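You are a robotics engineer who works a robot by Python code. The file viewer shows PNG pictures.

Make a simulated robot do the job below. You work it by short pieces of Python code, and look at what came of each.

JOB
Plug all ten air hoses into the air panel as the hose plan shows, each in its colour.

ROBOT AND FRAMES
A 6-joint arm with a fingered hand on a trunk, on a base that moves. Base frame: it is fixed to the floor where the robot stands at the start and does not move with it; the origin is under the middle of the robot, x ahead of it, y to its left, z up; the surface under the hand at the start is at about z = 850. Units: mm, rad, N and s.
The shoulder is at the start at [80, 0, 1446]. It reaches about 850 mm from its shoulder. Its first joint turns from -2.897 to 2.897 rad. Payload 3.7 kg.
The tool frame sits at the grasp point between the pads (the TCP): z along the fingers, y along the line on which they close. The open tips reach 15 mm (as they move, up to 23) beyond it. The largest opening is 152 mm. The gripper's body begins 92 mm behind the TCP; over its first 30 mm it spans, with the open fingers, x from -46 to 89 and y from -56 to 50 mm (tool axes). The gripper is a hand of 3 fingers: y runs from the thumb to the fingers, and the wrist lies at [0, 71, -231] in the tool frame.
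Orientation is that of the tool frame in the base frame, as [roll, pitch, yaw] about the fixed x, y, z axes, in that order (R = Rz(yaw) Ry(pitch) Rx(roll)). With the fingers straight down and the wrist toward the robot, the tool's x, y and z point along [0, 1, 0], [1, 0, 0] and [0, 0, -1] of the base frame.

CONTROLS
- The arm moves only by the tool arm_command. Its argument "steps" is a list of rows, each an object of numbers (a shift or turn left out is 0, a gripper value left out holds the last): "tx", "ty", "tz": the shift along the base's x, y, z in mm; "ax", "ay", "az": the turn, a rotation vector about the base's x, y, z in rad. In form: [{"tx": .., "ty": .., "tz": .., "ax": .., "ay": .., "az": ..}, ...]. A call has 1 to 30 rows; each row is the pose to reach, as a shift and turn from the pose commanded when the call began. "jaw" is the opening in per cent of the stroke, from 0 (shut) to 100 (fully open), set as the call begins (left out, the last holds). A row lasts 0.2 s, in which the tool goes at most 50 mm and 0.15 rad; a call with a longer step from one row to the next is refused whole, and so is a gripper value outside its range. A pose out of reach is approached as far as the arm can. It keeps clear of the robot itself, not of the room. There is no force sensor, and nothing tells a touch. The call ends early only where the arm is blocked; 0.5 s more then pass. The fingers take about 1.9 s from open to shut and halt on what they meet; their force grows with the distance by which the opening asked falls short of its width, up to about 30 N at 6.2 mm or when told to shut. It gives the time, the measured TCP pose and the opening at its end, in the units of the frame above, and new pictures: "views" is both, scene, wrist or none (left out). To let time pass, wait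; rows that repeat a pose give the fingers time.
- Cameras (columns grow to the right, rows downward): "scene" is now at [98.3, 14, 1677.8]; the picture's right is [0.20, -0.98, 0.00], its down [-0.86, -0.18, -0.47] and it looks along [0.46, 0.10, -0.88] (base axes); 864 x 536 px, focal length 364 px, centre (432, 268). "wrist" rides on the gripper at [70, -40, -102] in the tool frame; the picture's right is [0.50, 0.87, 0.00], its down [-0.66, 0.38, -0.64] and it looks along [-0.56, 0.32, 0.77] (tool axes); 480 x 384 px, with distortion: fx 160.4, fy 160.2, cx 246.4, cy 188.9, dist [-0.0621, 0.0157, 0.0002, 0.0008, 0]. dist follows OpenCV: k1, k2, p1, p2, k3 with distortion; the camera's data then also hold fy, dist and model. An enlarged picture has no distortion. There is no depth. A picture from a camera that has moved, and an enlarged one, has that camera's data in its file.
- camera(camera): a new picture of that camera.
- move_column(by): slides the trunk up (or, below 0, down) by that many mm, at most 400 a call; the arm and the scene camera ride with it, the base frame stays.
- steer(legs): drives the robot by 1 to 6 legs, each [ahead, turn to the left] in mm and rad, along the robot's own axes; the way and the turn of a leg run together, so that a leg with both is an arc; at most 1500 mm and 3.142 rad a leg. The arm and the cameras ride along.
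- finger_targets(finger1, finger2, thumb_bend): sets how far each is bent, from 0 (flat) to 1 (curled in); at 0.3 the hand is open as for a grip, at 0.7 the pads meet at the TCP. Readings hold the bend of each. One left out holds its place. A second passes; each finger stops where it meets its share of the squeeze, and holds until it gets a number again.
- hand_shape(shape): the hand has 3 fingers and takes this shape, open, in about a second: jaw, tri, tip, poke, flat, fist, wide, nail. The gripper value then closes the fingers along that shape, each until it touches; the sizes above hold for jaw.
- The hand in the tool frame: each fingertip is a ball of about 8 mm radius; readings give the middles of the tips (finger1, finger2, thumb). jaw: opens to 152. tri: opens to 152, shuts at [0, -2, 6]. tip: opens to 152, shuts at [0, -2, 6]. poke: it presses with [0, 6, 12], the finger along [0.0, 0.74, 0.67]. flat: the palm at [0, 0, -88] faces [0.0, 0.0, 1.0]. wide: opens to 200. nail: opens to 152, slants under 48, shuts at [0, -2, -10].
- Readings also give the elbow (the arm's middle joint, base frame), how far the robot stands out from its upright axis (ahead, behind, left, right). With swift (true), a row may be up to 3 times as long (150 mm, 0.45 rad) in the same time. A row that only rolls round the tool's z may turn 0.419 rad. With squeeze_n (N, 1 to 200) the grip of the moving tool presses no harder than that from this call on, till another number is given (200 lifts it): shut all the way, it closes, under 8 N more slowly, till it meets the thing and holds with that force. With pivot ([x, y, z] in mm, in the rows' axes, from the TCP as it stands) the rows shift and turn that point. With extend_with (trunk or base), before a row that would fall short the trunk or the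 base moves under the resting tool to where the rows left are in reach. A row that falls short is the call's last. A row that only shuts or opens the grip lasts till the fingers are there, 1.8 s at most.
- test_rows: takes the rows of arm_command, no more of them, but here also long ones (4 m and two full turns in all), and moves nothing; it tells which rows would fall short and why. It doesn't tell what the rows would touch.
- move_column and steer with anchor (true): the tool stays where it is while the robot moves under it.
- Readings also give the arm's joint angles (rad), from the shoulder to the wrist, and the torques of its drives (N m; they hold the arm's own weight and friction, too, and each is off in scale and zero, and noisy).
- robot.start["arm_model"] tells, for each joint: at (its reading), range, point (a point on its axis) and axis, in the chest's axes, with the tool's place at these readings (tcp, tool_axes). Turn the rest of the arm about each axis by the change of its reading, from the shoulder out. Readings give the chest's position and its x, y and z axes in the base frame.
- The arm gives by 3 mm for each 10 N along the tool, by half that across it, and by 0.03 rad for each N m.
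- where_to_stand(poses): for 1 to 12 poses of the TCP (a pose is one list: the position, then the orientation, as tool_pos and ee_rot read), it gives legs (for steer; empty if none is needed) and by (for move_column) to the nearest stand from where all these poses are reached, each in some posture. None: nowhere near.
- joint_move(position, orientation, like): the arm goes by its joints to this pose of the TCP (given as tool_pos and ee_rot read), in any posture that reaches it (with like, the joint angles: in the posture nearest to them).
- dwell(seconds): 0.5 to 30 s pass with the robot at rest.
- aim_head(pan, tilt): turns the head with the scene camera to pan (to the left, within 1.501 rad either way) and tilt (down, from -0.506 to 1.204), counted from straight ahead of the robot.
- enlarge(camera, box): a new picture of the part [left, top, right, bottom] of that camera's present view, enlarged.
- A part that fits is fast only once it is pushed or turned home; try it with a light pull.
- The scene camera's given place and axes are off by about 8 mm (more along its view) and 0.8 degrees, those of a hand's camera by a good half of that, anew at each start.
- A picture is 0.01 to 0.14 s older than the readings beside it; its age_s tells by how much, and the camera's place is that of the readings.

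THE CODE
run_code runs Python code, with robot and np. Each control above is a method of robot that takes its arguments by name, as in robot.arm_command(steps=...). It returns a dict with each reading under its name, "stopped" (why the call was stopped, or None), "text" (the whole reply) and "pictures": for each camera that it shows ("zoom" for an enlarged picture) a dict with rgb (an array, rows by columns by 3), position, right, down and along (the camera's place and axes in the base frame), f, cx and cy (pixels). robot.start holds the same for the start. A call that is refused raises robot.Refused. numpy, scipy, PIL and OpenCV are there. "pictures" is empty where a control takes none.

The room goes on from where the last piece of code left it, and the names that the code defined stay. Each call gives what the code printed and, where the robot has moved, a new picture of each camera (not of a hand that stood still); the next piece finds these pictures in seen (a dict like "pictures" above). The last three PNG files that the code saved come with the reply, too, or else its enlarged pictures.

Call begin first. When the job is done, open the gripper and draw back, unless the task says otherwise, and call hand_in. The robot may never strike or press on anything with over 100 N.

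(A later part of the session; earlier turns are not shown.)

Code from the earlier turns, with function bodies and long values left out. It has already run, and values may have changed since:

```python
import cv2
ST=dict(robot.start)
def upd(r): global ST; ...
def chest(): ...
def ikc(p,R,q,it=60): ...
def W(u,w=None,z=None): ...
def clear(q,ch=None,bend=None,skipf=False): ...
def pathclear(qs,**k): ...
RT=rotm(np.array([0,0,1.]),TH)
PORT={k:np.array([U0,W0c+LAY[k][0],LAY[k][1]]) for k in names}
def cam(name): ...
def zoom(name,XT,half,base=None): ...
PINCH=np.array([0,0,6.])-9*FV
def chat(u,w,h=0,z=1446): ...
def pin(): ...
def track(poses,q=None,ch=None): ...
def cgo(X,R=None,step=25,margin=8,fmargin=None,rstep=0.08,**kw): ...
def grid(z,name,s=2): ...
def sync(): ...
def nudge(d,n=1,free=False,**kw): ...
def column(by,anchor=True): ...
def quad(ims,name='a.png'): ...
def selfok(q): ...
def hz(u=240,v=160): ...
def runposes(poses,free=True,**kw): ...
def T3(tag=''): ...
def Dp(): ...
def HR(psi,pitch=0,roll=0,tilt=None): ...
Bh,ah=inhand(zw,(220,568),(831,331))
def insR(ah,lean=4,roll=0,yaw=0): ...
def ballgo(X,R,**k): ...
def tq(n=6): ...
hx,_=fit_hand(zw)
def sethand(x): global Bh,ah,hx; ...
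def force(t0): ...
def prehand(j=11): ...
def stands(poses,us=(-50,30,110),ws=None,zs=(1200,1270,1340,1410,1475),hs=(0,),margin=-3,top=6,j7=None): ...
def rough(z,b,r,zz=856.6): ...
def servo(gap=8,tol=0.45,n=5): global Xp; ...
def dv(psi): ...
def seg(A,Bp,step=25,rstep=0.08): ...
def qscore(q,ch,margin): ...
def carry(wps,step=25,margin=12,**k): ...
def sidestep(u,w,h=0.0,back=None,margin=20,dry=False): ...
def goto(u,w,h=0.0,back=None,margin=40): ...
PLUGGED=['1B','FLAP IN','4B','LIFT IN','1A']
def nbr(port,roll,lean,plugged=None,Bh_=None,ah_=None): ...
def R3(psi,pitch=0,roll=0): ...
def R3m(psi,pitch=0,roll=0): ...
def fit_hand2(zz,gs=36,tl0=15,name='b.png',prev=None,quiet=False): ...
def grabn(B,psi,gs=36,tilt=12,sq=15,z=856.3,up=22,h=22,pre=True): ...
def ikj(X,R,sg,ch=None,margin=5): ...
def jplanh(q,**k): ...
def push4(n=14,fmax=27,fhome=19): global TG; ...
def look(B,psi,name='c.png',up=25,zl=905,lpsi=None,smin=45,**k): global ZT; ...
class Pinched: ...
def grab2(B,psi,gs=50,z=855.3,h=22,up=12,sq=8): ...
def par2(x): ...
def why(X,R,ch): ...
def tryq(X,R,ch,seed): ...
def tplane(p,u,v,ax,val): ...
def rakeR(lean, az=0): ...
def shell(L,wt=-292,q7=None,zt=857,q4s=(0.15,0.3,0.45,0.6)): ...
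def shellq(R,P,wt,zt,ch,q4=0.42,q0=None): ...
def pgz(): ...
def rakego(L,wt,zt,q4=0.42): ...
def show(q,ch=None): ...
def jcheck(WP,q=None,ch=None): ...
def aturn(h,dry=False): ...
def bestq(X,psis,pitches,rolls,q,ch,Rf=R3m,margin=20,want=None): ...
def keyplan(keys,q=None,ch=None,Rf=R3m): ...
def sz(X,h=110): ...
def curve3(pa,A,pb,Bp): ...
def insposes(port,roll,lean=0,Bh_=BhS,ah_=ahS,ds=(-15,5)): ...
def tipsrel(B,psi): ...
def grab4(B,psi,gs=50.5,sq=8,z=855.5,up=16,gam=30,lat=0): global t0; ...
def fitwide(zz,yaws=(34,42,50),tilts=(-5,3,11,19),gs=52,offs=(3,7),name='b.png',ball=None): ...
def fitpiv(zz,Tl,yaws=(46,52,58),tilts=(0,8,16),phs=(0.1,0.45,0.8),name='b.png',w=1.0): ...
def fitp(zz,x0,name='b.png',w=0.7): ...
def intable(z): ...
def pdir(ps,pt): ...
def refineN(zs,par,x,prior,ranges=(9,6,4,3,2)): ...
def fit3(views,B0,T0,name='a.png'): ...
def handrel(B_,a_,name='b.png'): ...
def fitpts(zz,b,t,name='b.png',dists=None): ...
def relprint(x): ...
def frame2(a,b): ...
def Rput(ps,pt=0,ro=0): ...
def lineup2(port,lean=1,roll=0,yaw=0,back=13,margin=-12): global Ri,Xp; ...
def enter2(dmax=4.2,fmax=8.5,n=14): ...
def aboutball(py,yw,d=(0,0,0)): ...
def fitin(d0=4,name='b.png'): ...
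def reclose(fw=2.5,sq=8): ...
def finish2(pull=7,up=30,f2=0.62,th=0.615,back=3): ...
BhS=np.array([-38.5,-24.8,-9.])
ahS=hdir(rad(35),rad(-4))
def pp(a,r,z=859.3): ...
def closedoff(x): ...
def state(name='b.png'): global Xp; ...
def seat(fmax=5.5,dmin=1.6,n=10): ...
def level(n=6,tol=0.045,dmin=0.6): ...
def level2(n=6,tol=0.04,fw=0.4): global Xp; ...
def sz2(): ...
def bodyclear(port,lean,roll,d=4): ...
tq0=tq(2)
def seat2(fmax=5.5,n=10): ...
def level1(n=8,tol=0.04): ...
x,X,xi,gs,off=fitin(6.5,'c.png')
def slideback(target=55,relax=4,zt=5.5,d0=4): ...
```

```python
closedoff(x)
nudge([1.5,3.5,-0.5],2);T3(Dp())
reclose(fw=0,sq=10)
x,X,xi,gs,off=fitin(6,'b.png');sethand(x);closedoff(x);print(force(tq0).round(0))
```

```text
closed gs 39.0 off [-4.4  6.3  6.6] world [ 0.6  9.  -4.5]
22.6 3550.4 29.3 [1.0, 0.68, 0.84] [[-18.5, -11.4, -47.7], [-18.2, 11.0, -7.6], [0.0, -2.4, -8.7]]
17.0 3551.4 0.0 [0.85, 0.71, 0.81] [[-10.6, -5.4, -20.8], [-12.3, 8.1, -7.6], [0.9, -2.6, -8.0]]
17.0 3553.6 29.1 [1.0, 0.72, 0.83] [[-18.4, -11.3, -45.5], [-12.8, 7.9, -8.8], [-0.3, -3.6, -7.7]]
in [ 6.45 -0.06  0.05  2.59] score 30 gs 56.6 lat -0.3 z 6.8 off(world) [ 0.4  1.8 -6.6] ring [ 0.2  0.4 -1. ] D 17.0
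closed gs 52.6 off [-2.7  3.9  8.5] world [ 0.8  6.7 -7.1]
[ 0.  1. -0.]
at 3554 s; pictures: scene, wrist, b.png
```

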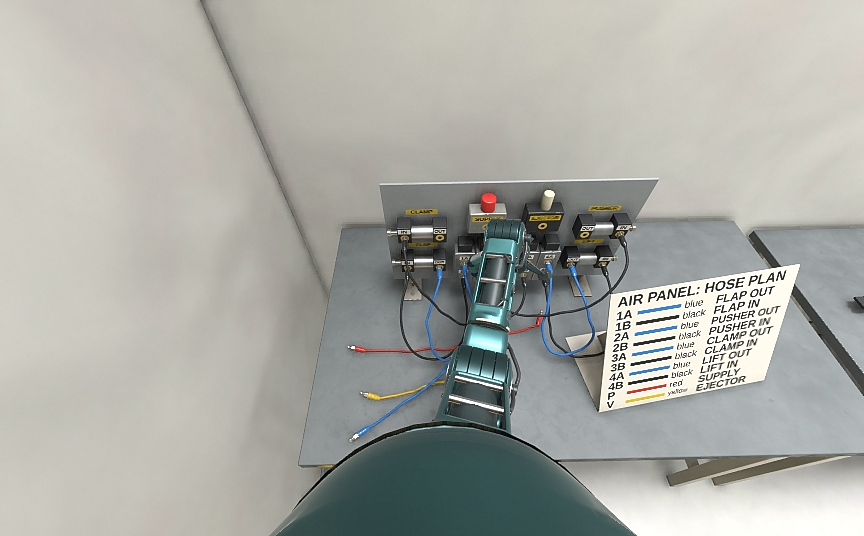

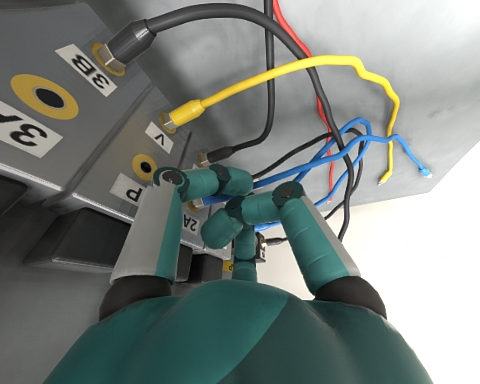

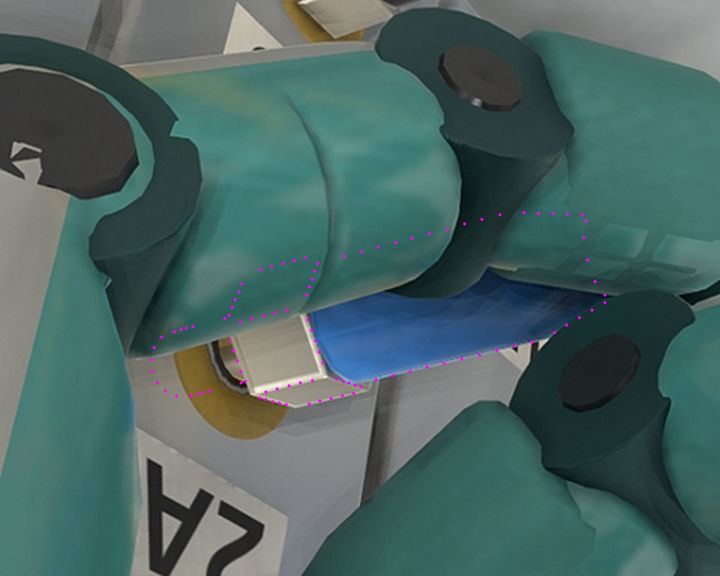

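```python
Xp=X.copy();nudge([0,-1.5,1]);ok=push4(n=11,fmax=25,fhome=17)
```

```text
8:[7.2, -0.9, 0.2]/30 F4 D17.0
10:[8.4, -0.6, -0.3]/29 F6 D17.0
12:[6.9, -5.4, 2.1]/28 F8 D17.0
14:[7.7, -4.9, 1.9]/26 F11 D17.0
16:[8.1, -4.2, 1.2]/25 F14 D17.0
18:[11.3, -2.0, 1.4]/24 F13 D17.0
20:[12.5, -2.4, 1.6]/25 F13 D17.0
22:[12.4, -3.2, 1.6]/25 F17 D17.0
home [-3.2  1.8]
at 3559 s; pictures: scene, wrist, a.png
```

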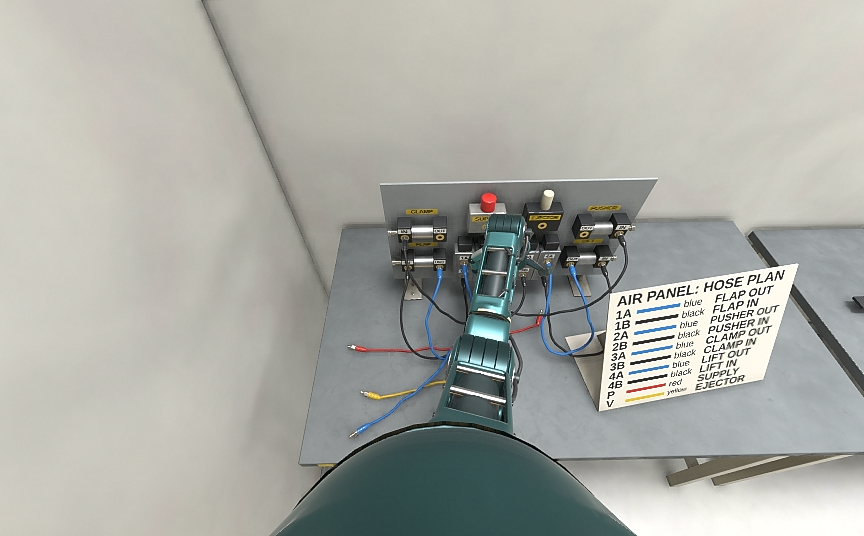

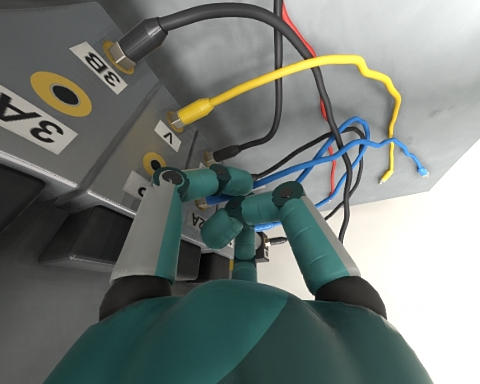

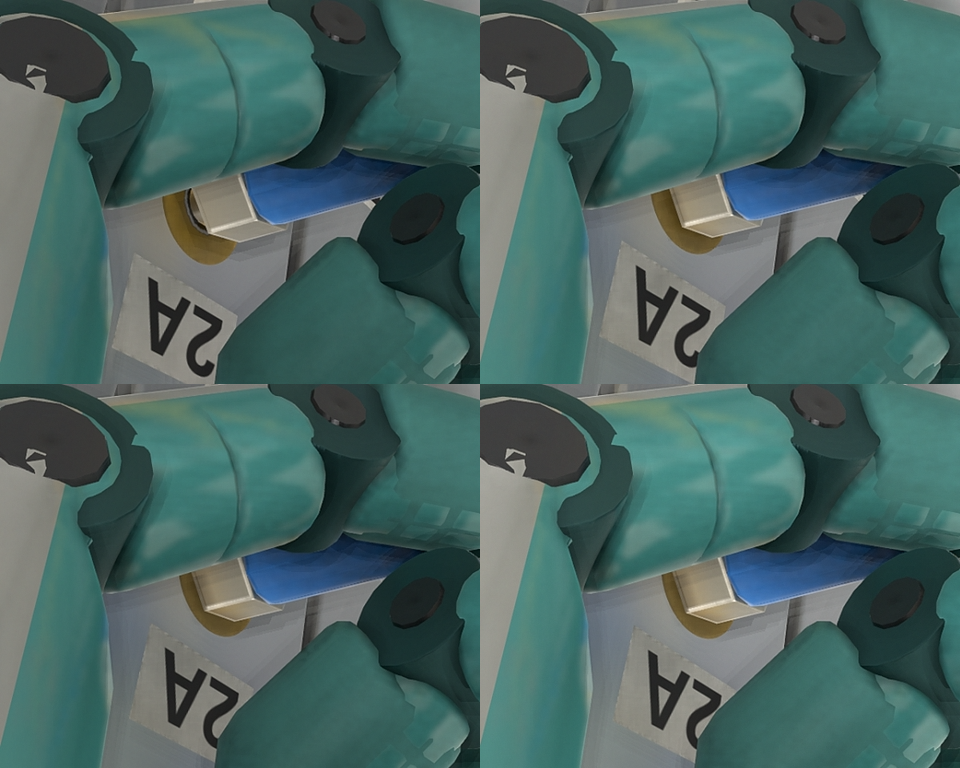

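```python
finish2(pull=9);PLUGGED.append('2A')
cgo(pin()[0]+[-45,0,60],HR(0,14,6),margin=-12,fmargin=-25)
z=zoom('scene',[275,560,857],45);ZS=z;grid(z,'b.png',1)
```

```text
neutral (array([11. , -2.6,  1.3]), 29) [ 3.  1. -1.]
pull 5.0 (array([ 9.9, -2.7,  1.6]), 29) [-5.  1.  0.] 18.3
24.9 [ 1. -0. -3.]
at 3567 s; pictures: scene, wrist, a.png, b.png
```

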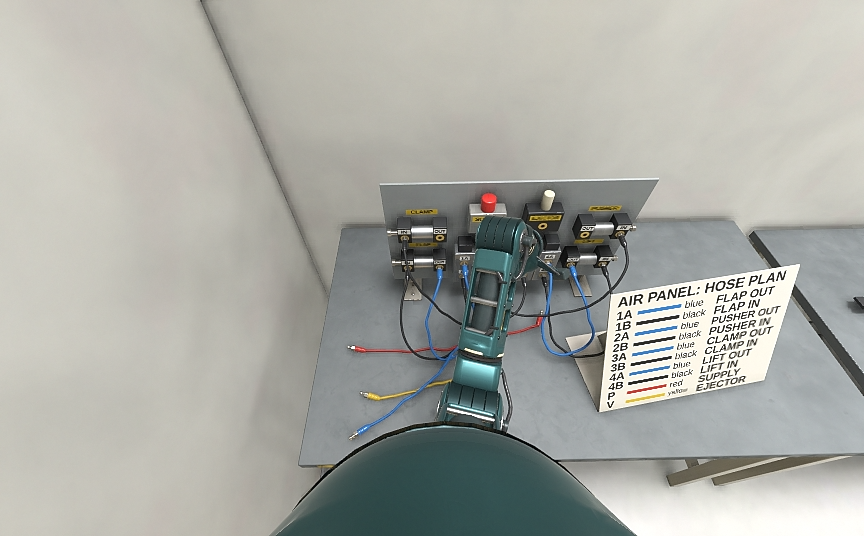

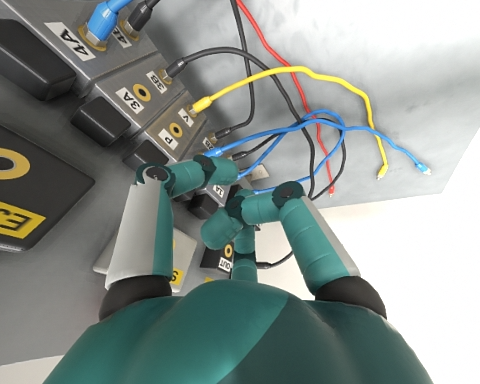

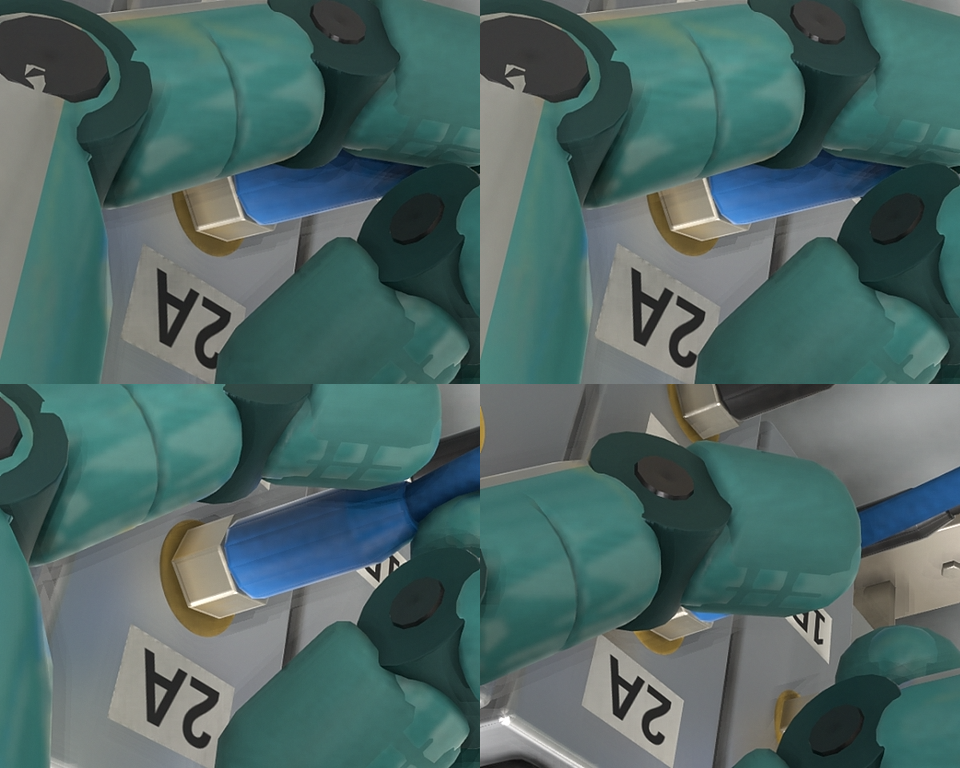

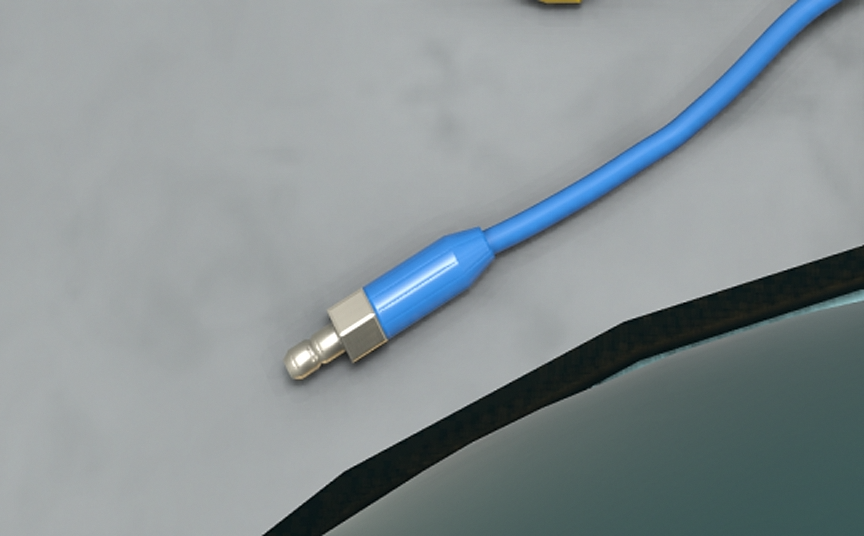

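```python
B,psi=rough(ZS,(303,361),(490,240));pd=np.degrees(psi);G=B-27*dv(psi)
def swingkeys(G,pd): return [(G,pd),(G+[0,-5,40],pd+3),([255,500,920],142),([238,385,940],176),([245,262,930],215),([285,175,900],255),([320,135,870],285)]
res=[]
for sgn,Rf_ in ((1,R3),(-1,R3m)):
  for u in (-240,-190,-140):
    for w in (150,230,300,380,440):
      for zc in (1340,1410,1470):
        ch=chat(u,w,0,zc);K=swingkeys(G,pd)
        for sg in (1,-1):
            b=ikj(K[0][0],Rf_(K[0][1]),sg,ch)
            if b is None: continue
            q=b[1];m=b[0];last=pd
            try:
                for (X0,p0),(X1,p1) in zip(K,K[1:]):
                    for s in (0.25,0.5,0.75,1):
                        R=Rf_(p0+(p1-p0)*s);Xs=np.array(X0,float)*(1-s)+np.array(X1,float)*s
                        q=track([(Xs-R@PINCH,R)],q,ch)[0];mm=qscore(q,ch,10);assert mm>0.03;m=min(m,mm);last=p0+(p1-p0)*s
            except AssertionError: pass
            res.append((round(last),round(m,2),sgn,sg,u,w,zc))
res.sort(key=lambda a:(-a[0],-a[1]));print(*res[:8],sep='\n')
for r in (0,-10,-20): print(r,nbr('PUSHER OUT',r,0,Bh_=BhS,ah_=ahS))
```

```text
rough [255.5 587.8 856.6] 122.1 48.1
(196, 0.05, -1, 1, -240, 380, 1470)
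(196, 0.03, -1, 1, -240, 440, 1470)
(186, 0.06, -1, 1, -190, 380, 1470)
(176, 0.1, -1, 1, -240, 380, 1410)
(176, 0.1, -1, 1, -190, 440, 1470)
(176, 0.04, -1, 1, -140, 440, 1470)
(176, 0.03, -1, 1, -190, 380, 1410)
(168, 0.15, -1, 1, -240, 440, 1410)
0 (25.1, 'PUSHER IN', 20)
-10 (30.8, 'PUSHER IN', 22)
-20 (33.8, 'PUSHER IN', 23)
at 3567 s; pictures: none, as the robot has not moved
```

```python
def chain(K,q,ch,Rf_,rolls=(0,15,-15,30,-30),pitches=(0,),margin=10):
    beam=[(9,q,[])]
    for i,(X,p,fixed) in enumerate(K):
        nb={}
        for m,q0,hist in beam:
            for ro in ((0,) if fixed else rolls):
                for pt in ((0,) if fixed else pitches):
                    if hist and (abs(ro-hist[-1][2])>16 or abs(pt-hist[-1][3])>16): continue
                    R=Rf_(p,pt,ro);c,C=ch;qq,e=ikc(C.T@(W(np.array(X,float)-R@PINCH)-c),C.T@RT@R,q0,30)
                    if e>0.5 or np.abs(qq-q0).max()>0.9: continue
                    mm=min(m,qscore(qq,ch,margin))-0.0002*abs(ro)
                    if mm>0.02 and mm>nb.get((ro,pt),(0,))[0]: nb[(ro,pt)]=(mm,qq,hist+[(X,p,ro,pt,qq)])
        if not nb: return i,max(beam,key=lambda a:a[0])
        beam=list(nb.values())
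    return len(K),max(beam,key=lambda a:a[0])
K=[(G+[0,-5,35],pd+3,0),([257,510,905],142,0),([248,445,915],160,0),([245,385,920],178,0),([245,320,920],197,0),([250,262,915],216,0),([265,212,905],236,0),([285,175,895],255,0),([305,150,880],272,0),([320,138,862],285,1)]
res=[]
for sgn,Rf_ in ((1,R3),(-1,R3m)):
  for u in (-280,-220,-150):
    for w in (230,330,430):
      for zc in (1410,1470):
        ch=chat(u,w,0,zc)
        for sg in (1,-1):
            b=ikj(G,Rf_(pd),sg,ch)
            if b is None: continue
            n,bb=chain(K,b[1],ch,Rf_);res.append((n,round(min(bb[0],b[0]),2),sgn,sg,u,w,zc,[h[2] for h in bb[2]]))
res.sort(key=lambda a:(-a[0],-a[1]));print(*res[:8],sep='\n')
```

```text
(9, 0.17, -1, 1, -220, 430, 1470, [0, 15, 30, 30, 30, 30, 30, 30, 30])
(9, 0.09, -1, 1, -150, 430, 1470, [0, 15, 30, 15, 30, 30, 30, 15, 15])
(9, 0.03, -1, 1, -280, 330, 1410, [-15, 0, 15, 30, 30, 30, 30, 15, 30])
(8, 0.11, -1, 1, -280, 330, 1470, [-15, 0, 0, 15, 30, 30, 30, 30])
(8, 0.06, -1, 1, -280, 430, 1410, [0, 15, 30, 30, 30, 30, 15, 30])
(7, 0.3, -1, 1, -280, 430, 1470, [-15, 0, 15, 30, 30, 30, 30])
(6, 0.06, 1, -1, -150, 430, 1470, [-30, -30, -30, -15, 0, 0])
(4, 0.1, -1, 1, -220, 430, 1410, [0, 15, 30, 30])
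at 3567 s; pictures: none, as the robot has not moved
```

```python
K=K[:-2]+[([305,150,885],272,0),([315,142,876],280,0),([320,138,866],285,1)]
res=[]
for u in (-230,-200,-170):
    for w in (400,435):
        ch=chat(u,w,0,1470);b=ikj(G,R3m(pd),1,ch)
        if b is None: continue
        n,bb=chain(K,b[1],ch,R3m);res.append((n,round(min(bb[0],b[0]),2),u,w,[h[2] for h in bb[2]],b[1].round(2)))
res.sort(key=lambda a:(-a[0],-a[1]));print(*res[:8],sep='\n')
```

```text
(10, 0.13, -200, 400, [-15, 0, 15, 15, 30, 30, 30, 15, 30, 30], array([-0.35,  0.18,  0.  ,  1.28,  0.19, -0.78,  2.84]))
(10, 0.1, -170, 400, [-15, 0, 0, 15, 30, 30, 30, 30, 15, 30], array([-0.38,  0.09,  0.  ,  1.4 ,  0.16, -0.81,  2.89]))
(10, 0.1, -170, 435, [0, 15, 30, 15, 30, 30, 30, 15, 30, 30], array([-0.28,  0.05,  0.  ,  1.44,  0.24, -0.84,  2.76]))
(9, 0.18, -230, 400, [-15, 0, 15, 30, 30, 30, 30, 30, 30], array([-0.32,  0.27,  0.  ,  1.15,  0.22, -0.75,  2.79]))
(9, 0.14, -200, 435, [-15, 0, 15, 15, 30, 30, 30, 15, 30], array([-0.25,  0.15,  0.  ,  1.33,  0.27, -0.82,  2.72]))
(8, 0.19, -230, 435, [0, 15, 30, 30, 30, 30, 30, 30], array([-0.23,  0.24,  0.  ,  1.2 ,  0.3 , -0.79,  2.68]))
at 3567 s; pictures: none, as the robot has not moved
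```

```python
res=[]
for u in (-200,-170,-140):
    for w in (390,420):
      for k,z2 in ((6,1410),(8,1410),(8,1380),(6,1440),(8,1440)):
        ch=chat(u,w,0,1470);b=ikj(G,R3m(pd),1,ch)
        if b is None: continue
        n,bb=chain(K[:k],b[1],ch,R3m)
        if n<k: continue
        n2,b2=chain(K[k-1:],bb[1],chat(u,w,0,z2),R3m)
        res.append((k-1+n2,round(min(bb[0],b[0],b2[0]),2),u,w,k,z2,[h[2] for h in bb[2]],[h[2] for h in b2[2]]))
res.sort(key=lambda a:(-a[0],-a[1]));print(*res[:8],sep='\n')
```

```text
(10, 0.15, -200, 420, 8, 1440, [-15, 0, 15, 15, 30, 30, 30, 15], [30, 30, 30])
(10, 0.12, -200, 390, 8, 1440, [-15, 0, 15, 15, 30, 30, 30, 15], [30, 15, 30])
(10, 0.11, -170, 420, 8, 1440, [0, 15, 30, 15, 30, 30, 30, 15], [30, 15, 15])
(10, 0.09, -140, 420, 8, 1440, [0, 15, 30, 15, 30, 30, 30, 30], [30, 15, 15])
(10, 0.07, -200, 420, 8, 1410, [-15, 0, 15, 15, 30, 30, 30, 15], [30, 15, 15])
(10, 0.07, -170, 390, 8, 1440, [-15, 0, 0, 15, 30, 30, 30, 30], [30, 15, 15])
(10, 0.06, -200, 390, 8, 1410, [-15, 0, 15, 15, 30, 30, 30, 15], [0, 15, 15])
(10, 0.03, -200, 390, 6, 1440, [-15, 0, 15, 15, 30, 30], [30, 30, 15, 15, 15])
at 3567 s; pictures: none, as the robot has not moved
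```

```python
for (u,w,zc) in ((-170,420,1440),(-170,420,1400),(-140,420,1440),(-148,337,1408)):
    for p_ in (265,285):
        q,e=tryq(np.array([320,138,866.]),R3m(p_),chat(u,w,0,zc),[0,0.5,0,1.2,0,-1.9,-0.3]);print((u,w,zc),p_,q.round(2),round(e,1),clear(q,chat(u,w,0,zc),skipf=True),selfok(q))
```

```text
(-170, 420, 1440) 265 [ 0.53  0.82  0.    0.43 -0.26 -1.87 -0.42] 55.8 (94.9, 'sign', 9) True
(-170, 420, 1440) 285 [ 0.49  0.8   0.    0.43 -0.43 -1.76 -0.71] 43.9 (93.4, 'sign', 40) True
(-170, 420, 1400) 265 [ 0.53  0.87  0.    0.43 -0.28 -1.93 -0.44] 36.8 (77.7, 'sign', 9) True
(-170, 420, 1400) 285 [ 0.49  0.86  0.    0.43 -0.45 -1.81 -0.74] 23.9 (77.9, 'sign', 40) True
(-140, 420, 1440) 265 [ 0.56  0.8   0.    0.43 -0.29 -1.85 -0.45] 35.8 (76.4, 'sign', 9) True
(-140, 420, 1440) 285 [ 0.52  0.78  0.    0.43 -0.46 -1.73 -0.73] 23.0 (77.0, 'sign', 40) True
(-148, 337, 1408) 265 [ 0.41  0.74  0.    0.59 -0.22 -2.   -0.34] 0.0 (47.0, 'sign', 9) True
(-148, 337, 1408) 285 [ 0.36  0.66  0.    0.77 -0.42 -1.99 -0.68] 0.0 (60.9, 'sign', 40) True
at 3567 s; pictures: none, as the robot has not moved
```

```python
G=B-39.5*dv(psi)
K=[(G+[0,-5,35],pd+3,0),([262,505,905],142,0),([255,445,915],160,0),([255,385,920],178,0),([258,325,920],197,0),([265,270,920],216,0),([280,222,920],236,0),([300,185,925],256,0),([325,160,940],276,0),([350,145,960],296,0),([375,140,985],315,0)]
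res=[]
for u in (-240,-190,-140,-90):
    for w in (230,300,370,430):
      for zc in (1410,1470):
        ch=chat(u,w,0,zc);b=ikj(G,HR(pd,0,0),1,ch)
        if b is None: continue
        with Pinched(): n,bb=chain(K,b[1],ch,lambda p,pt,ro:HR(p,pt,ro),rolls=(0,15,-15,30))
        res.append((n,round(min(bb[0],b[0]),2),u,w,zc,[h[2] for h in bb[2]]))
res.sort(key=lambda a:(-a[0],-a[1]));print(*res[:8],sep='\n')
with Pinched(): o=stands(insposes('PUSHER OUT',0,lean=-4,ds=(-15,12))+insposes('PUSHER OUT',0,lean=6,ds=(-60,)),us=(-90,-40,10),ws=(100,170,240,310,370),zs=(1410,1470),j7=-1,margin=-3,top=10)
```

```text
(11, 0.07, -240, 370, 1470, [0, 15, 30, 30, 30, 30, 15, 15, 15, 15, 15])
(11, 0.05, -240, 300, 1470, [0, 15, 15, 30, 30, 30, 30, 15, 15, 15, 15])
(10, 0.07, -240, 430, 1470, [15, 15, 30, 30, 30, 30, 15, 15, 30, 30])
(5, 0.08, -190, 230, 1470, [0, 15, 30, 30, 30])
(4, 0.19, -140, 230, 1470, [-15, 0, -15, 0])
(4, 0.18, -90, 230, 1470, [-15, 0, 0, 0])
(4, 0.15, -240, 230, 1410, [0, 15, 15, 30])
(4, 0.15, -190, 300, 1470, [0, 15, 30, 30])
(0.45, -40, 240, 0, 1470, array([ 0.26,  0.76,  0.  ,  1.26, -0.45, -1.52, -2.54]))
(0.43, -90, 100, 0, 1470, array([-0.02,  0.88,  0.  ,  1.01, -0.57, -1.54, -2.25]))
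(np.float64(0.43), -90, 170, 0, 1470, array([ 0.11,  0.89,  0.  ,  0.98, -0.52, -1.46, -2.35]))
(np.float64(0.43), -90, 240, 0, 1410, array([ 0.23,  1.  ,  0.  ,  0.98, -0.47, -1.5 , -2.5 ]))
(0.39, -40, 170, 0, 1470, array([ 0.12,  0.72,  0.  ,  1.34, -0.52, -1.62, -2.45]))
(0.37, 10, 240, 0, 1470, array([ 0.28,  0.62,  0.  ,  1.54, -0.44, -1.64, -2.62]))
(0.35, -90, 170, 0, 1410, array([ 0.11,  0.95,  0.  ,  1.08, -0.52, -1.6 , -2.43]))
(0.35, -40, 310, 0, 1470, array([ 0.38,  0.84,  0.  ,  1.1 , -0.4 , -1.4 , -2.61]))
(0.32, -40, 100, 0, 1470, array([-0.02,  0.71,  0.  ,  1.36, -0.57, -1.69, -2.35]))
(0.32, -40, 240, 0, 1410, array([ 0.26,  0.84,  0.  ,  1.34, -0.46, -1.67, -2.61]))
at 3567 s; pictures: none, as the robot has not moved
```

```python
HB=[([400,-60,850],[619,490,1030]),([230,250,850],[400,680,900]),([340,250,850],[420,400,970])]
jplanh(np.array([0.2,0.25,0,2.25,-0.3,-1.85,-1.8]));goto(-235,335,0,back=True);column(1472-chest()[0][2],anchor=False);prehand(14)
ch=chest();b=ikj(G,HR(pd,0,0),1,ch);print(b)
with Pinched(): n,bb=chain(K,b[1],ch,lambda p,pt,ro:HR(p,pt,ro),rolls=(0,12,-12,24,36),pitches=(0,10,-10))
print(n,bb[0]);[print(h[0],h[1:4],h[4].round(2)) for h in bb[2]]
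b=ikj(G+[0,0,75],HR(pd,0,0),1,ch);print(b)
```

```text
rob [-229.76  335.29   -0.  ]
32.2 3578.3 27.6 [1.0, 0.71, 0.56] [[-17.7, -11.1, -48.0], [-15.7, 9.1, -10.3], [0.2, -18.9, -9.5]]
(np.float64(0.61), array([-0.363,  0.452,  0.   ,  0.856,  0.604, -0.843,  2.119]))
11 0.1772660434209064
[276.487 549.31  891.6  ] (np.float64(125.07157767079462), 0, 0) [-0.35  0.41  0.    1.07  0.57 -1.02  2.16]
[262, 505, 905] (142, 12, -10) [-0.37  0.42  0.    1.14  0.36 -1.32  2.03]
[255, 445, 915] (160, 24, -10) [-0.32  0.45  0.    1.13  0.25 -1.58  1.78]
[255, 385, 920] (178, 36, -10) [-0.31  0.42  0.    1.16  0.05 -1.72  1.5 ]
[258, 325, 920] (197, 36, -10) [-0.17  0.29  0.    1.36 -0.02 -1.8   1.03]
[265, 270, 920] (216, 36, -10) [-0.01  0.21  0.    1.46 -0.09 -1.8   0.52]
[280, 222, 920] (236, 36, 0) [ 0.09  0.27  0.    1.37 -0.29 -1.79  0.05]
[300, 185, 925] (256, 24, 0) [ 0.23  0.44  0.    1.17 -0.33 -1.81 -0.49]
[325, 160, 940] (276, 12, 0) [ 0.27  0.69  0.    0.77 -0.46 -1.72 -0.87]
[350, 145, 960] (296, 12, 0) [ 0.29  0.74  0.    0.75 -0.52 -1.57 -1.21]
[375, 140, 985] (315, 0, 10) [ 0.18  0.77  0.    0.73 -0.8  -1.46 -1.36]
(0.67, array([-0.363,  0.384,  0.   ,  1.261,  0.488, -1.133,  2.328]))
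at 3578 s; pictures: scene, wrist
```

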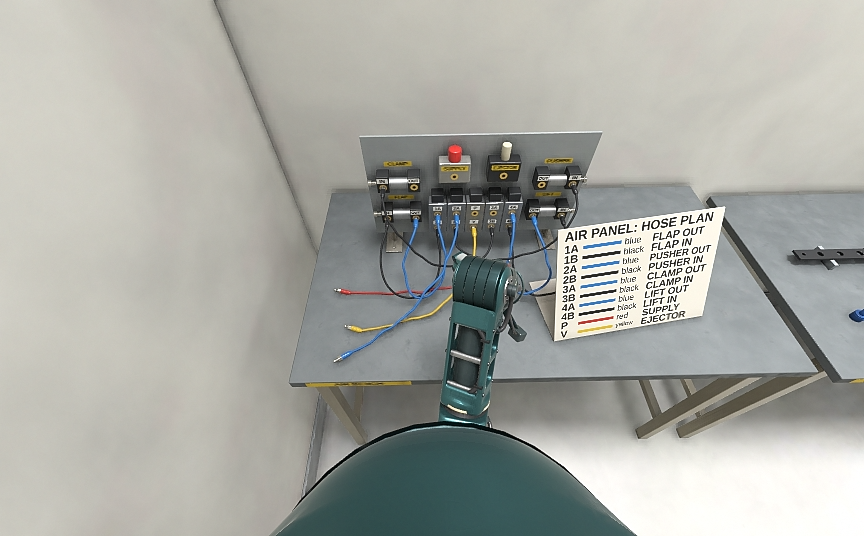

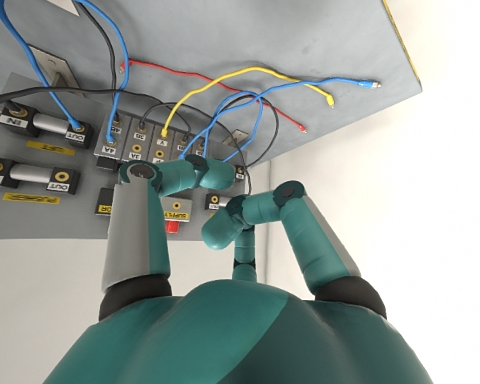

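```python
SW=bb[2]
jplanh(np.array([-0.2,0.3,0,1.9,0.3,-1.5,1.8]));jplanh(b[1]);sync()
B,psi=look(B,psi,up=20)
s=grabn(B,psi,gs=39.5,tilt=0,sq=15,z=856.6,up=22,h=25,pre=False);print(s)
```

```text
table fit [253.  586.6 858.7] psi 123.0 pitch 1.6 score 86
dz [ 0.7 -0.3  0.7]
25.9 3597.8 7.1 [0.83, 0.72, 0.59] [[-6.4, -3.4, -19.7], [-13.6, 7.7, -9.6], [0.3, -14.2, -9.9]]
24.9 3598.7 2.4 [0.86, 0.72, 0.94] [[-10.5, -6.9, -22.5], [-13.3, 7.5, -11.6], [-0.5, -13.9, -10.9]]
23.1 3601.4 25.4 [1.0, 0.72, 0.94] [[-18.8, -10.9, -46.6], [-13.3, 7.5, -11.6], [-0.8, -11.9, -10.7]]
hand fit [-37.2 -25.2  -9.9] yaw 35.9 tilt -3.5 gs 37.7 off [ 0.4 -0.9  3.5] score 47
46.50892405267339
at 3601 s; pictures: scene, wrist, c.png, a.png, b.png
```

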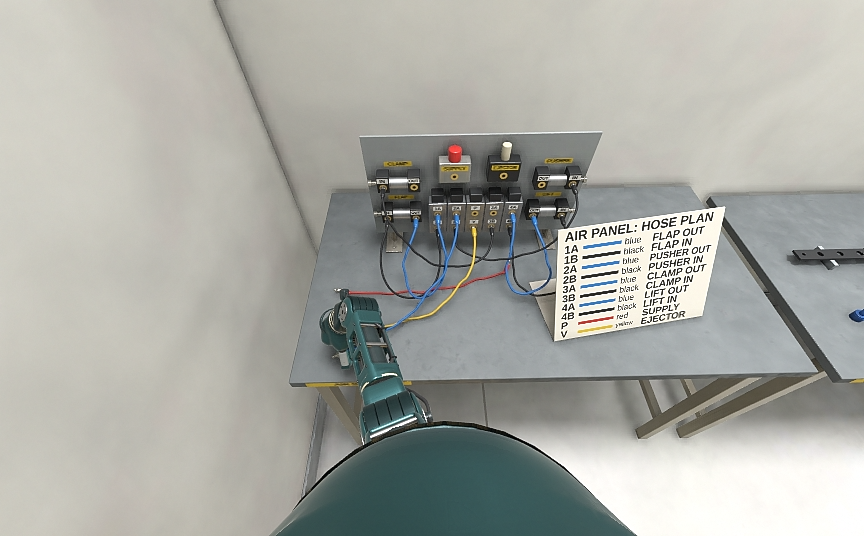

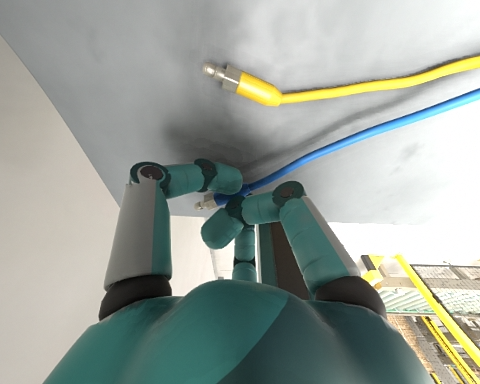

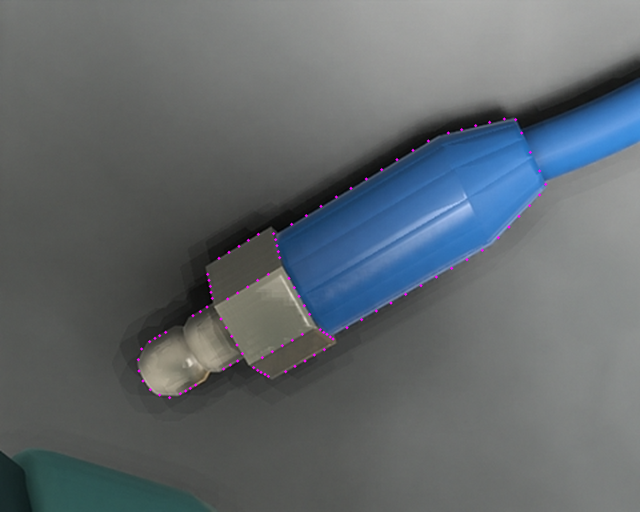

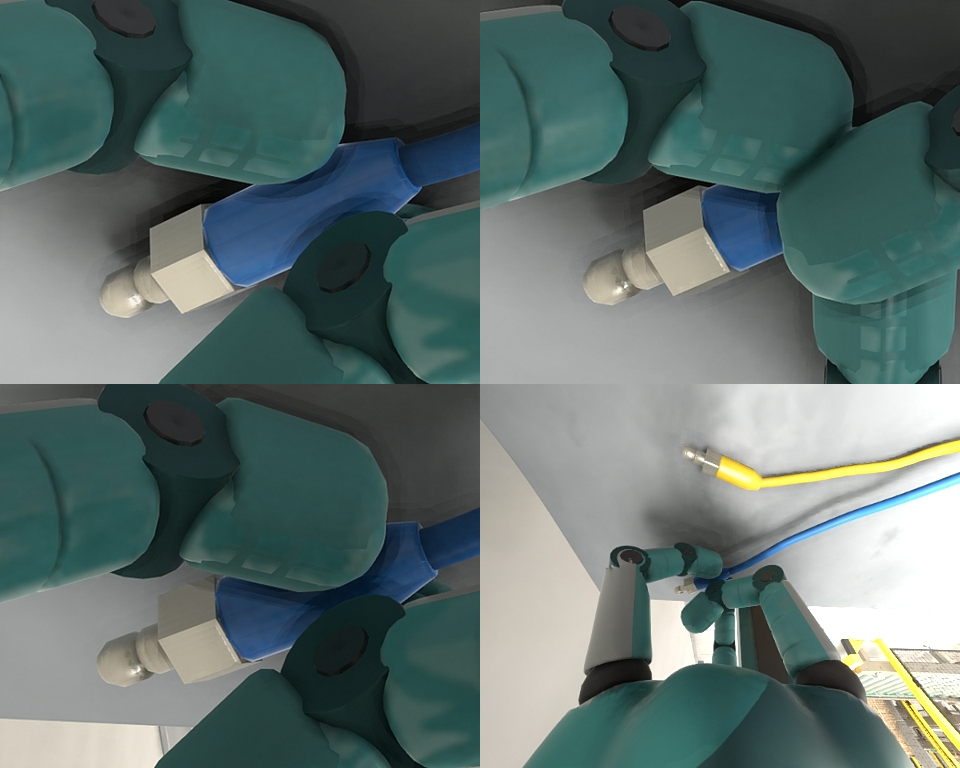

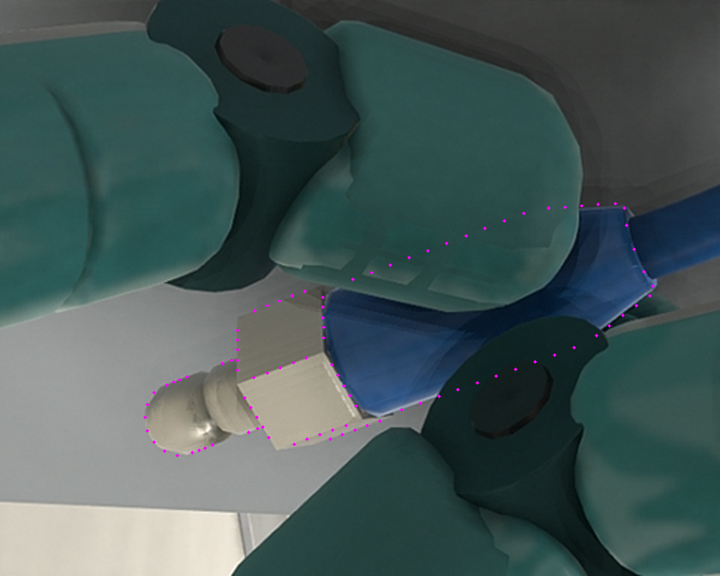

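```python
def rundp(H):
    A=pin();poses=[]
    for X,p,ro,pt,q in H:
        Bp=(np.array(X,float),HR(p,pt,ro));poses+=seg(A,Bp,15,0.08);A=Bp
    qs=track(poses)
    with Pinched(): c=pathclear(qs)
    assert c[0]>5 and all(selfok(q) for q in qs),c
    runposes(poses)
def sz3(): return cv2.resize(zoom('scene',[400,300,920],150)['rgb'],None,fx=0.6,fy=0.6)
ims=[];hs=[]
for k in (SW[0:4],SW[4:6]):
    rundp(k);ims.append(sz3());hs.append(cam('wrist')['rgb']);T3(Dp())
quad(ims);quad(hs,'b.png')
```

```text
23.1 3605.1 25.4 [1.0, 0.72, 0.94] [[-18.8, -10.9, -46.6], [-13.3, 7.5, -11.6], [-0.8, -11.9, -10.7]]
23.1 3607.6 25.4 [1.0, 0.72, 0.94] [[-18.8, -10.9, -46.6], [-13.3, 7.5, -11.6], [-0.8, -11.9, -10.7]]
at 3608 s; pictures: scene, wrist, a.png, b.png
```

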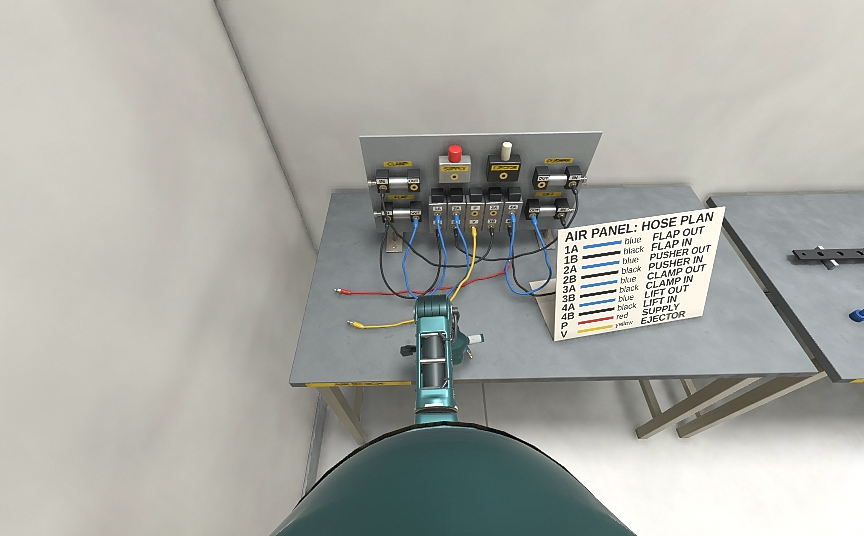

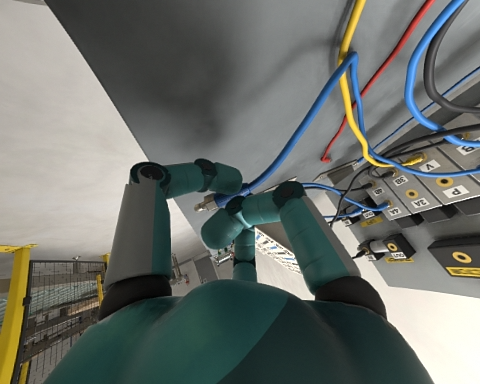

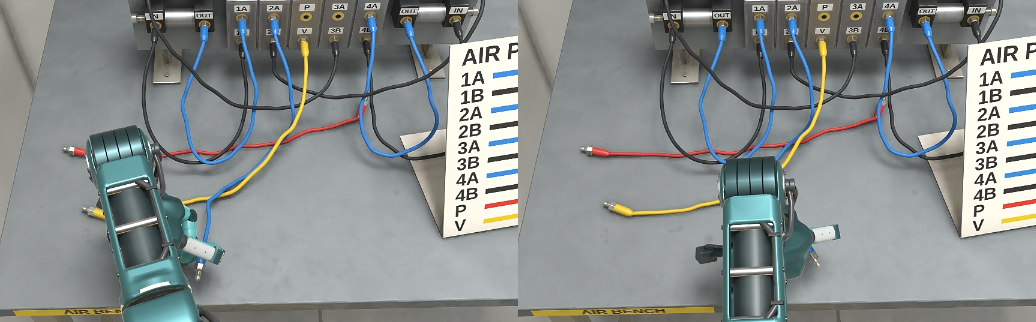

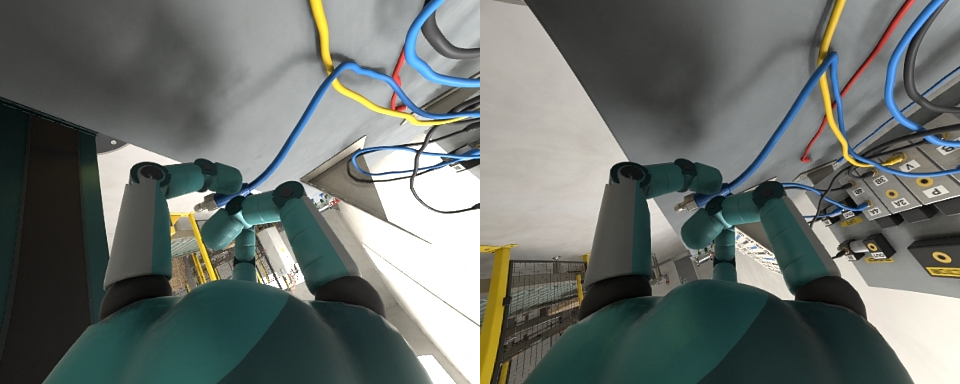

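```python
ims=[];hs=[]
for k in (SW[6:9],SW[9:]):
    rundp(k);ims.append(sz3());hs.append(cam('wrist')['rgb']);T3(Dp())
quad(ims);s=fit_hand2(hz(218,192),39,0,prev=hx)
```

```text
23.1 3611.7 25.4 [1.0, 0.72, 0.94] [[-18.8, -10.9, -46.6], [-13.3, 7.5, -11.6], [-0.8, -11.9, -10.7]]
23.1 3614.3 25.3 [1.0, 0.72, 0.94] [[-18.8, -10.9, -46.6], [-13.3, 7.5, -11.6], [-0.8, -11.9, -10.7]]
hand fit [-39.4 -23.7 -10. ] yaw 34.1 tilt -5.7 gs 38.6 off [-0.6  0.   5.1] score 43
at 3614 s; pictures: scene, wrist, a.png, b.png
```

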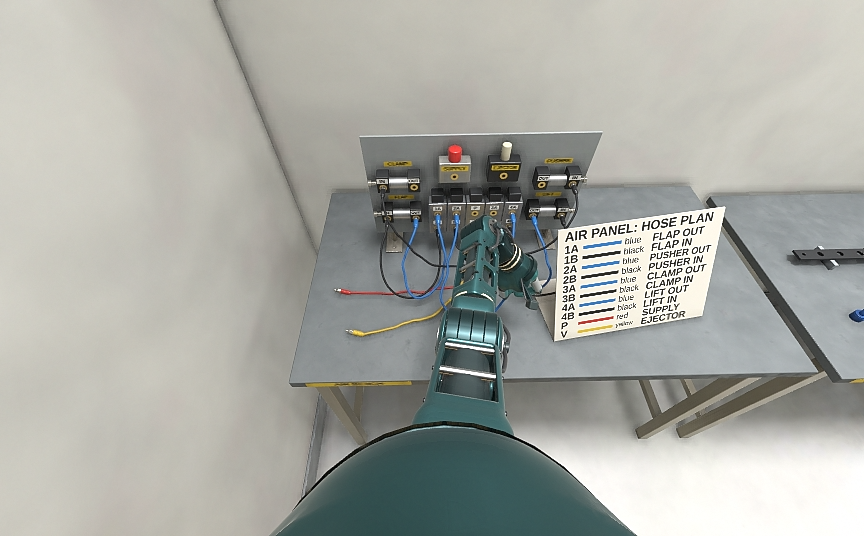

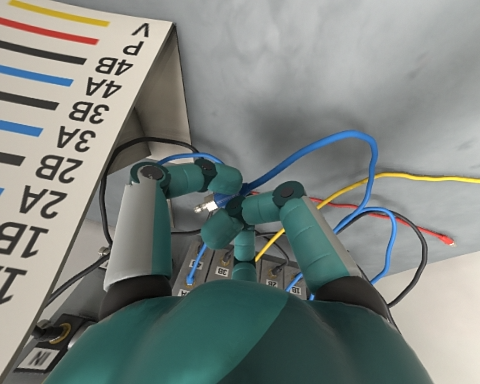

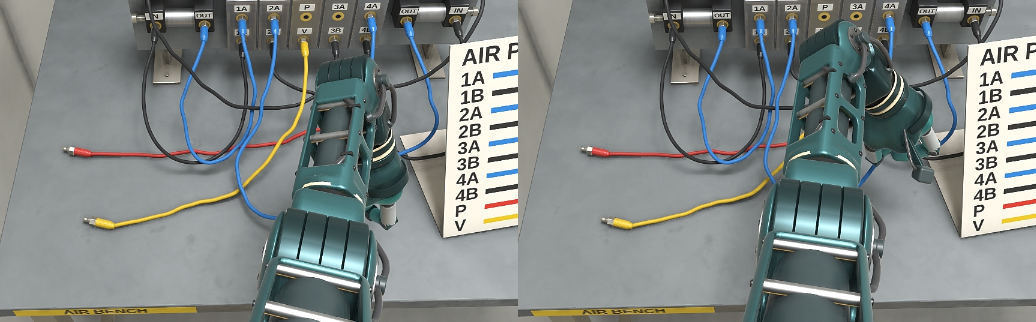

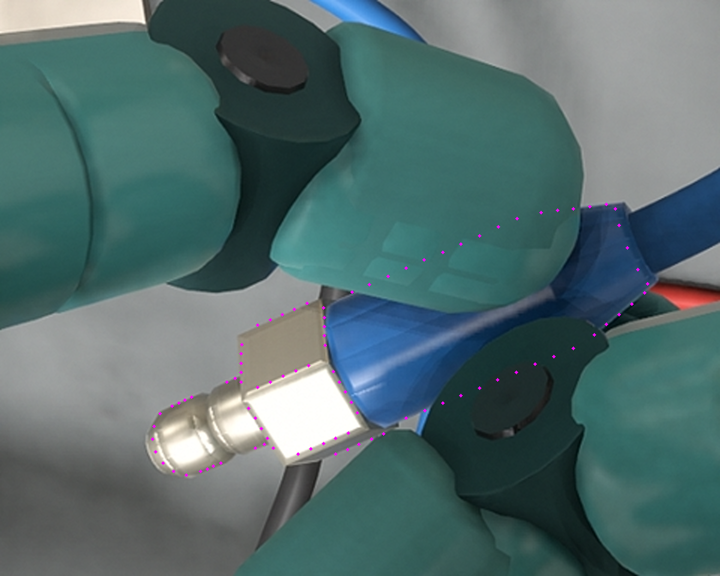

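```python
with Pinched():
    sidestep(-40,290,0,dry=True);sidestep(-40,290,0)
T3(Dp())
carry([([430,150,1050],-28,10,0),([505,135,1100],-12,8,0),([540,90,1112],-3,4,0)],margin=12)
s=fit_hand2(hz(218,192),39,0,prev=hx);T3(Dp());print(pin()[0].round(),np.round(ST['joint angles'],2))
for ln in (-8,-4,0,4): print(ln,bodyclear('PUSHER OUT',ln,0))
```

```text
[[  0.    -0.23]
 [195.08   0.  ]
 [  0.     0.23]] 0.17883414194566893
rob [-42.32 290.17  -0.01] hand [374. 138. 984.] None
23.1 3623.3 25.3 [1.0, 0.72, 0.94] [[-18.8, -10.9, -46.6], [-13.3, 7.5, -11.6], [-0.8, -11.9, -10.7]]
[([430.0, 150.0, 1050.0], -28, 10, 0, 0.24), ([505.0, 135.0, 1100.0], -12, 8, 0, 0.29), ([540.0, 90.0, 1112.0], -3, 4, 0, 0.45)] [ 0.28  0.64  0.    1.51 -0.47 -1.56 -2.45]
hand fit [-38.  -24.3 -12.5] yaw 35.3 tilt -8.7 gs 37.8 off [-0.5 -0.5  4.3] score 50
23.1 3626.7 25.3 [1.0, 0.72, 0.94] [[-18.8, -10.9, -46.6], [-13.3, 7.5, -11.6], [-0.8, -11.9, -10.7]]
[ 540.   92. 1112.] [ 0.28  0.63  0.    1.52 -0.47 -1.56 -2.44]
-8 ((0.2, 'parts2', 40), (-2.8, 'parts', 30), 0.44)
-4 ((4.9, 'parts2', 40), (-1.2, 'parts', 30), 0.44)
0 ((10.1, 'parts2', 40), (0.4, 'parts', 30), 0.44)
4 ((15.6, 'parts2', 40), (1.8, 'parts', 30), 0.46)
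at 3627 s; pictures: scene, wrist, b.png
```

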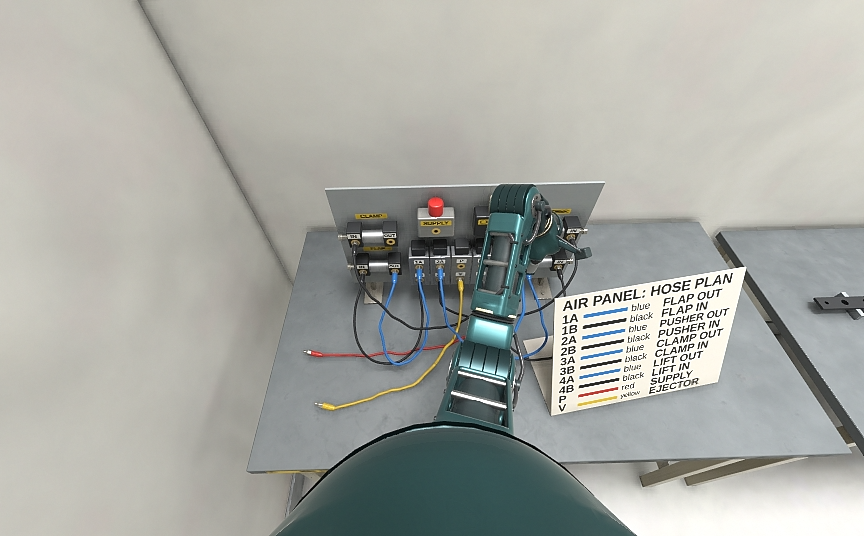

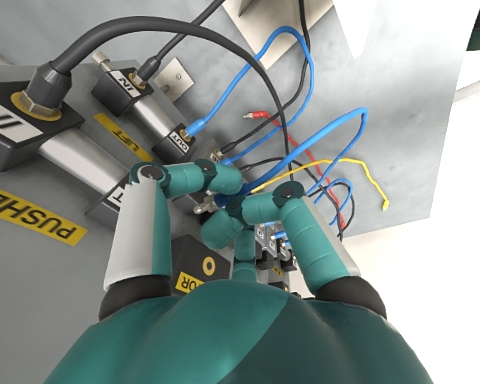

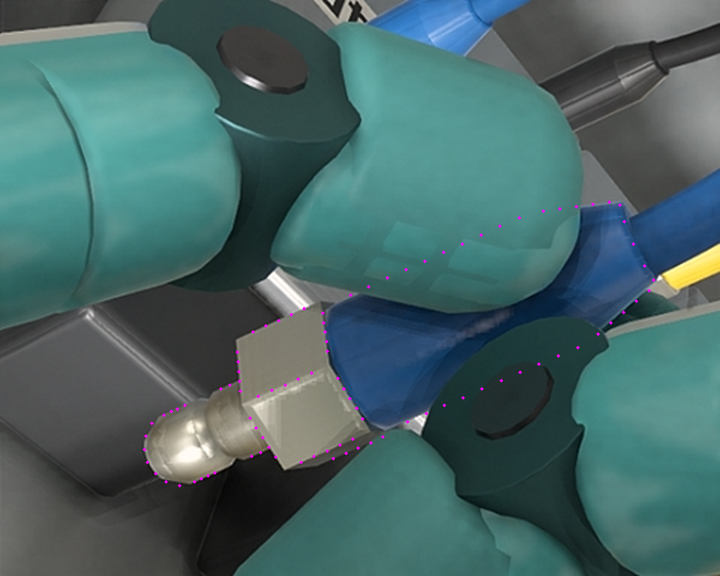

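```python
Ri=insR(ah,-6,0,0);ballgo(PORT['PUSHER OUT']+[-28,0,3],Ri,step=10,margin=-12,fmargin=-25)
lineup2('PUSHER OUT',-6,0,0,13);tq0=tq(2);print(servo(),Xp.round(1),PORT['PUSHER OUT'].round(1))
r=seat2();x,X,xi,gs,off=fitin(2,'a.png')
```

```text
ring [ 617.5   51.3 1103.9] 66
hand fit [-37.4 -24.4 -13.3] yaw 35.2 tilt -9.0 gs 37.5 off [-0.1 -0.9  3.7] score 50
dir [1.   0.   0.05]
servo err [ 0.7 -0.9 -0.5]
servo err [ 0.6 -1.  -0.4]
servo err [-0.3 -0.3  0.2]
True [ 618.1   49.5 1103.5] [ 618.9   50.8 1103.9]
depth ([-1.7, -0.3, 0.2], 49) cmd [-1.8  0.3  0.5] dir [ 1.   -0.    0.07] s 49 F [ 1. -1.  0.] D 23.1
depth ([-1.1, -0.4, 0.2], 51) cmd [-0.1  0.4  0.9] dir [ 0.99 -0.01  0.1 ] s 50 F [ 2. -0.  1.] D 23.1
depth ([-0.2, -0.6, 0.5], 46) cmd [1.4 0.4 0.9] dir [ 0.99 -0.02  0.1 ] s 47 F [ 3. -0.  2.] D 23.1
depth ([0.2, -1.1, 1.4], 39) cmd [ 2.9 -0.3  1.8] dir [ 0.99 -0.05  0.14] s 46 F [5. 0. 3.] D 23.1
depth ([0.4, -0.9, 1.1], 51) cmd [ 4.  -0.   2.5] dir [ 0.99 -0.04  0.16] s 44 F [ 6. -0.  3.] D 23.1
in [ 0.98 -0.03  0.16  0.28] score 45 gs 37.3 lat 0.6 z 5.7 off(world) [ 0.9  0.9 -5.8] ring [3.5 0.8 1.5] D 23.1
at 3637 s; pictures: scene, wrist, b.png, a.png
```

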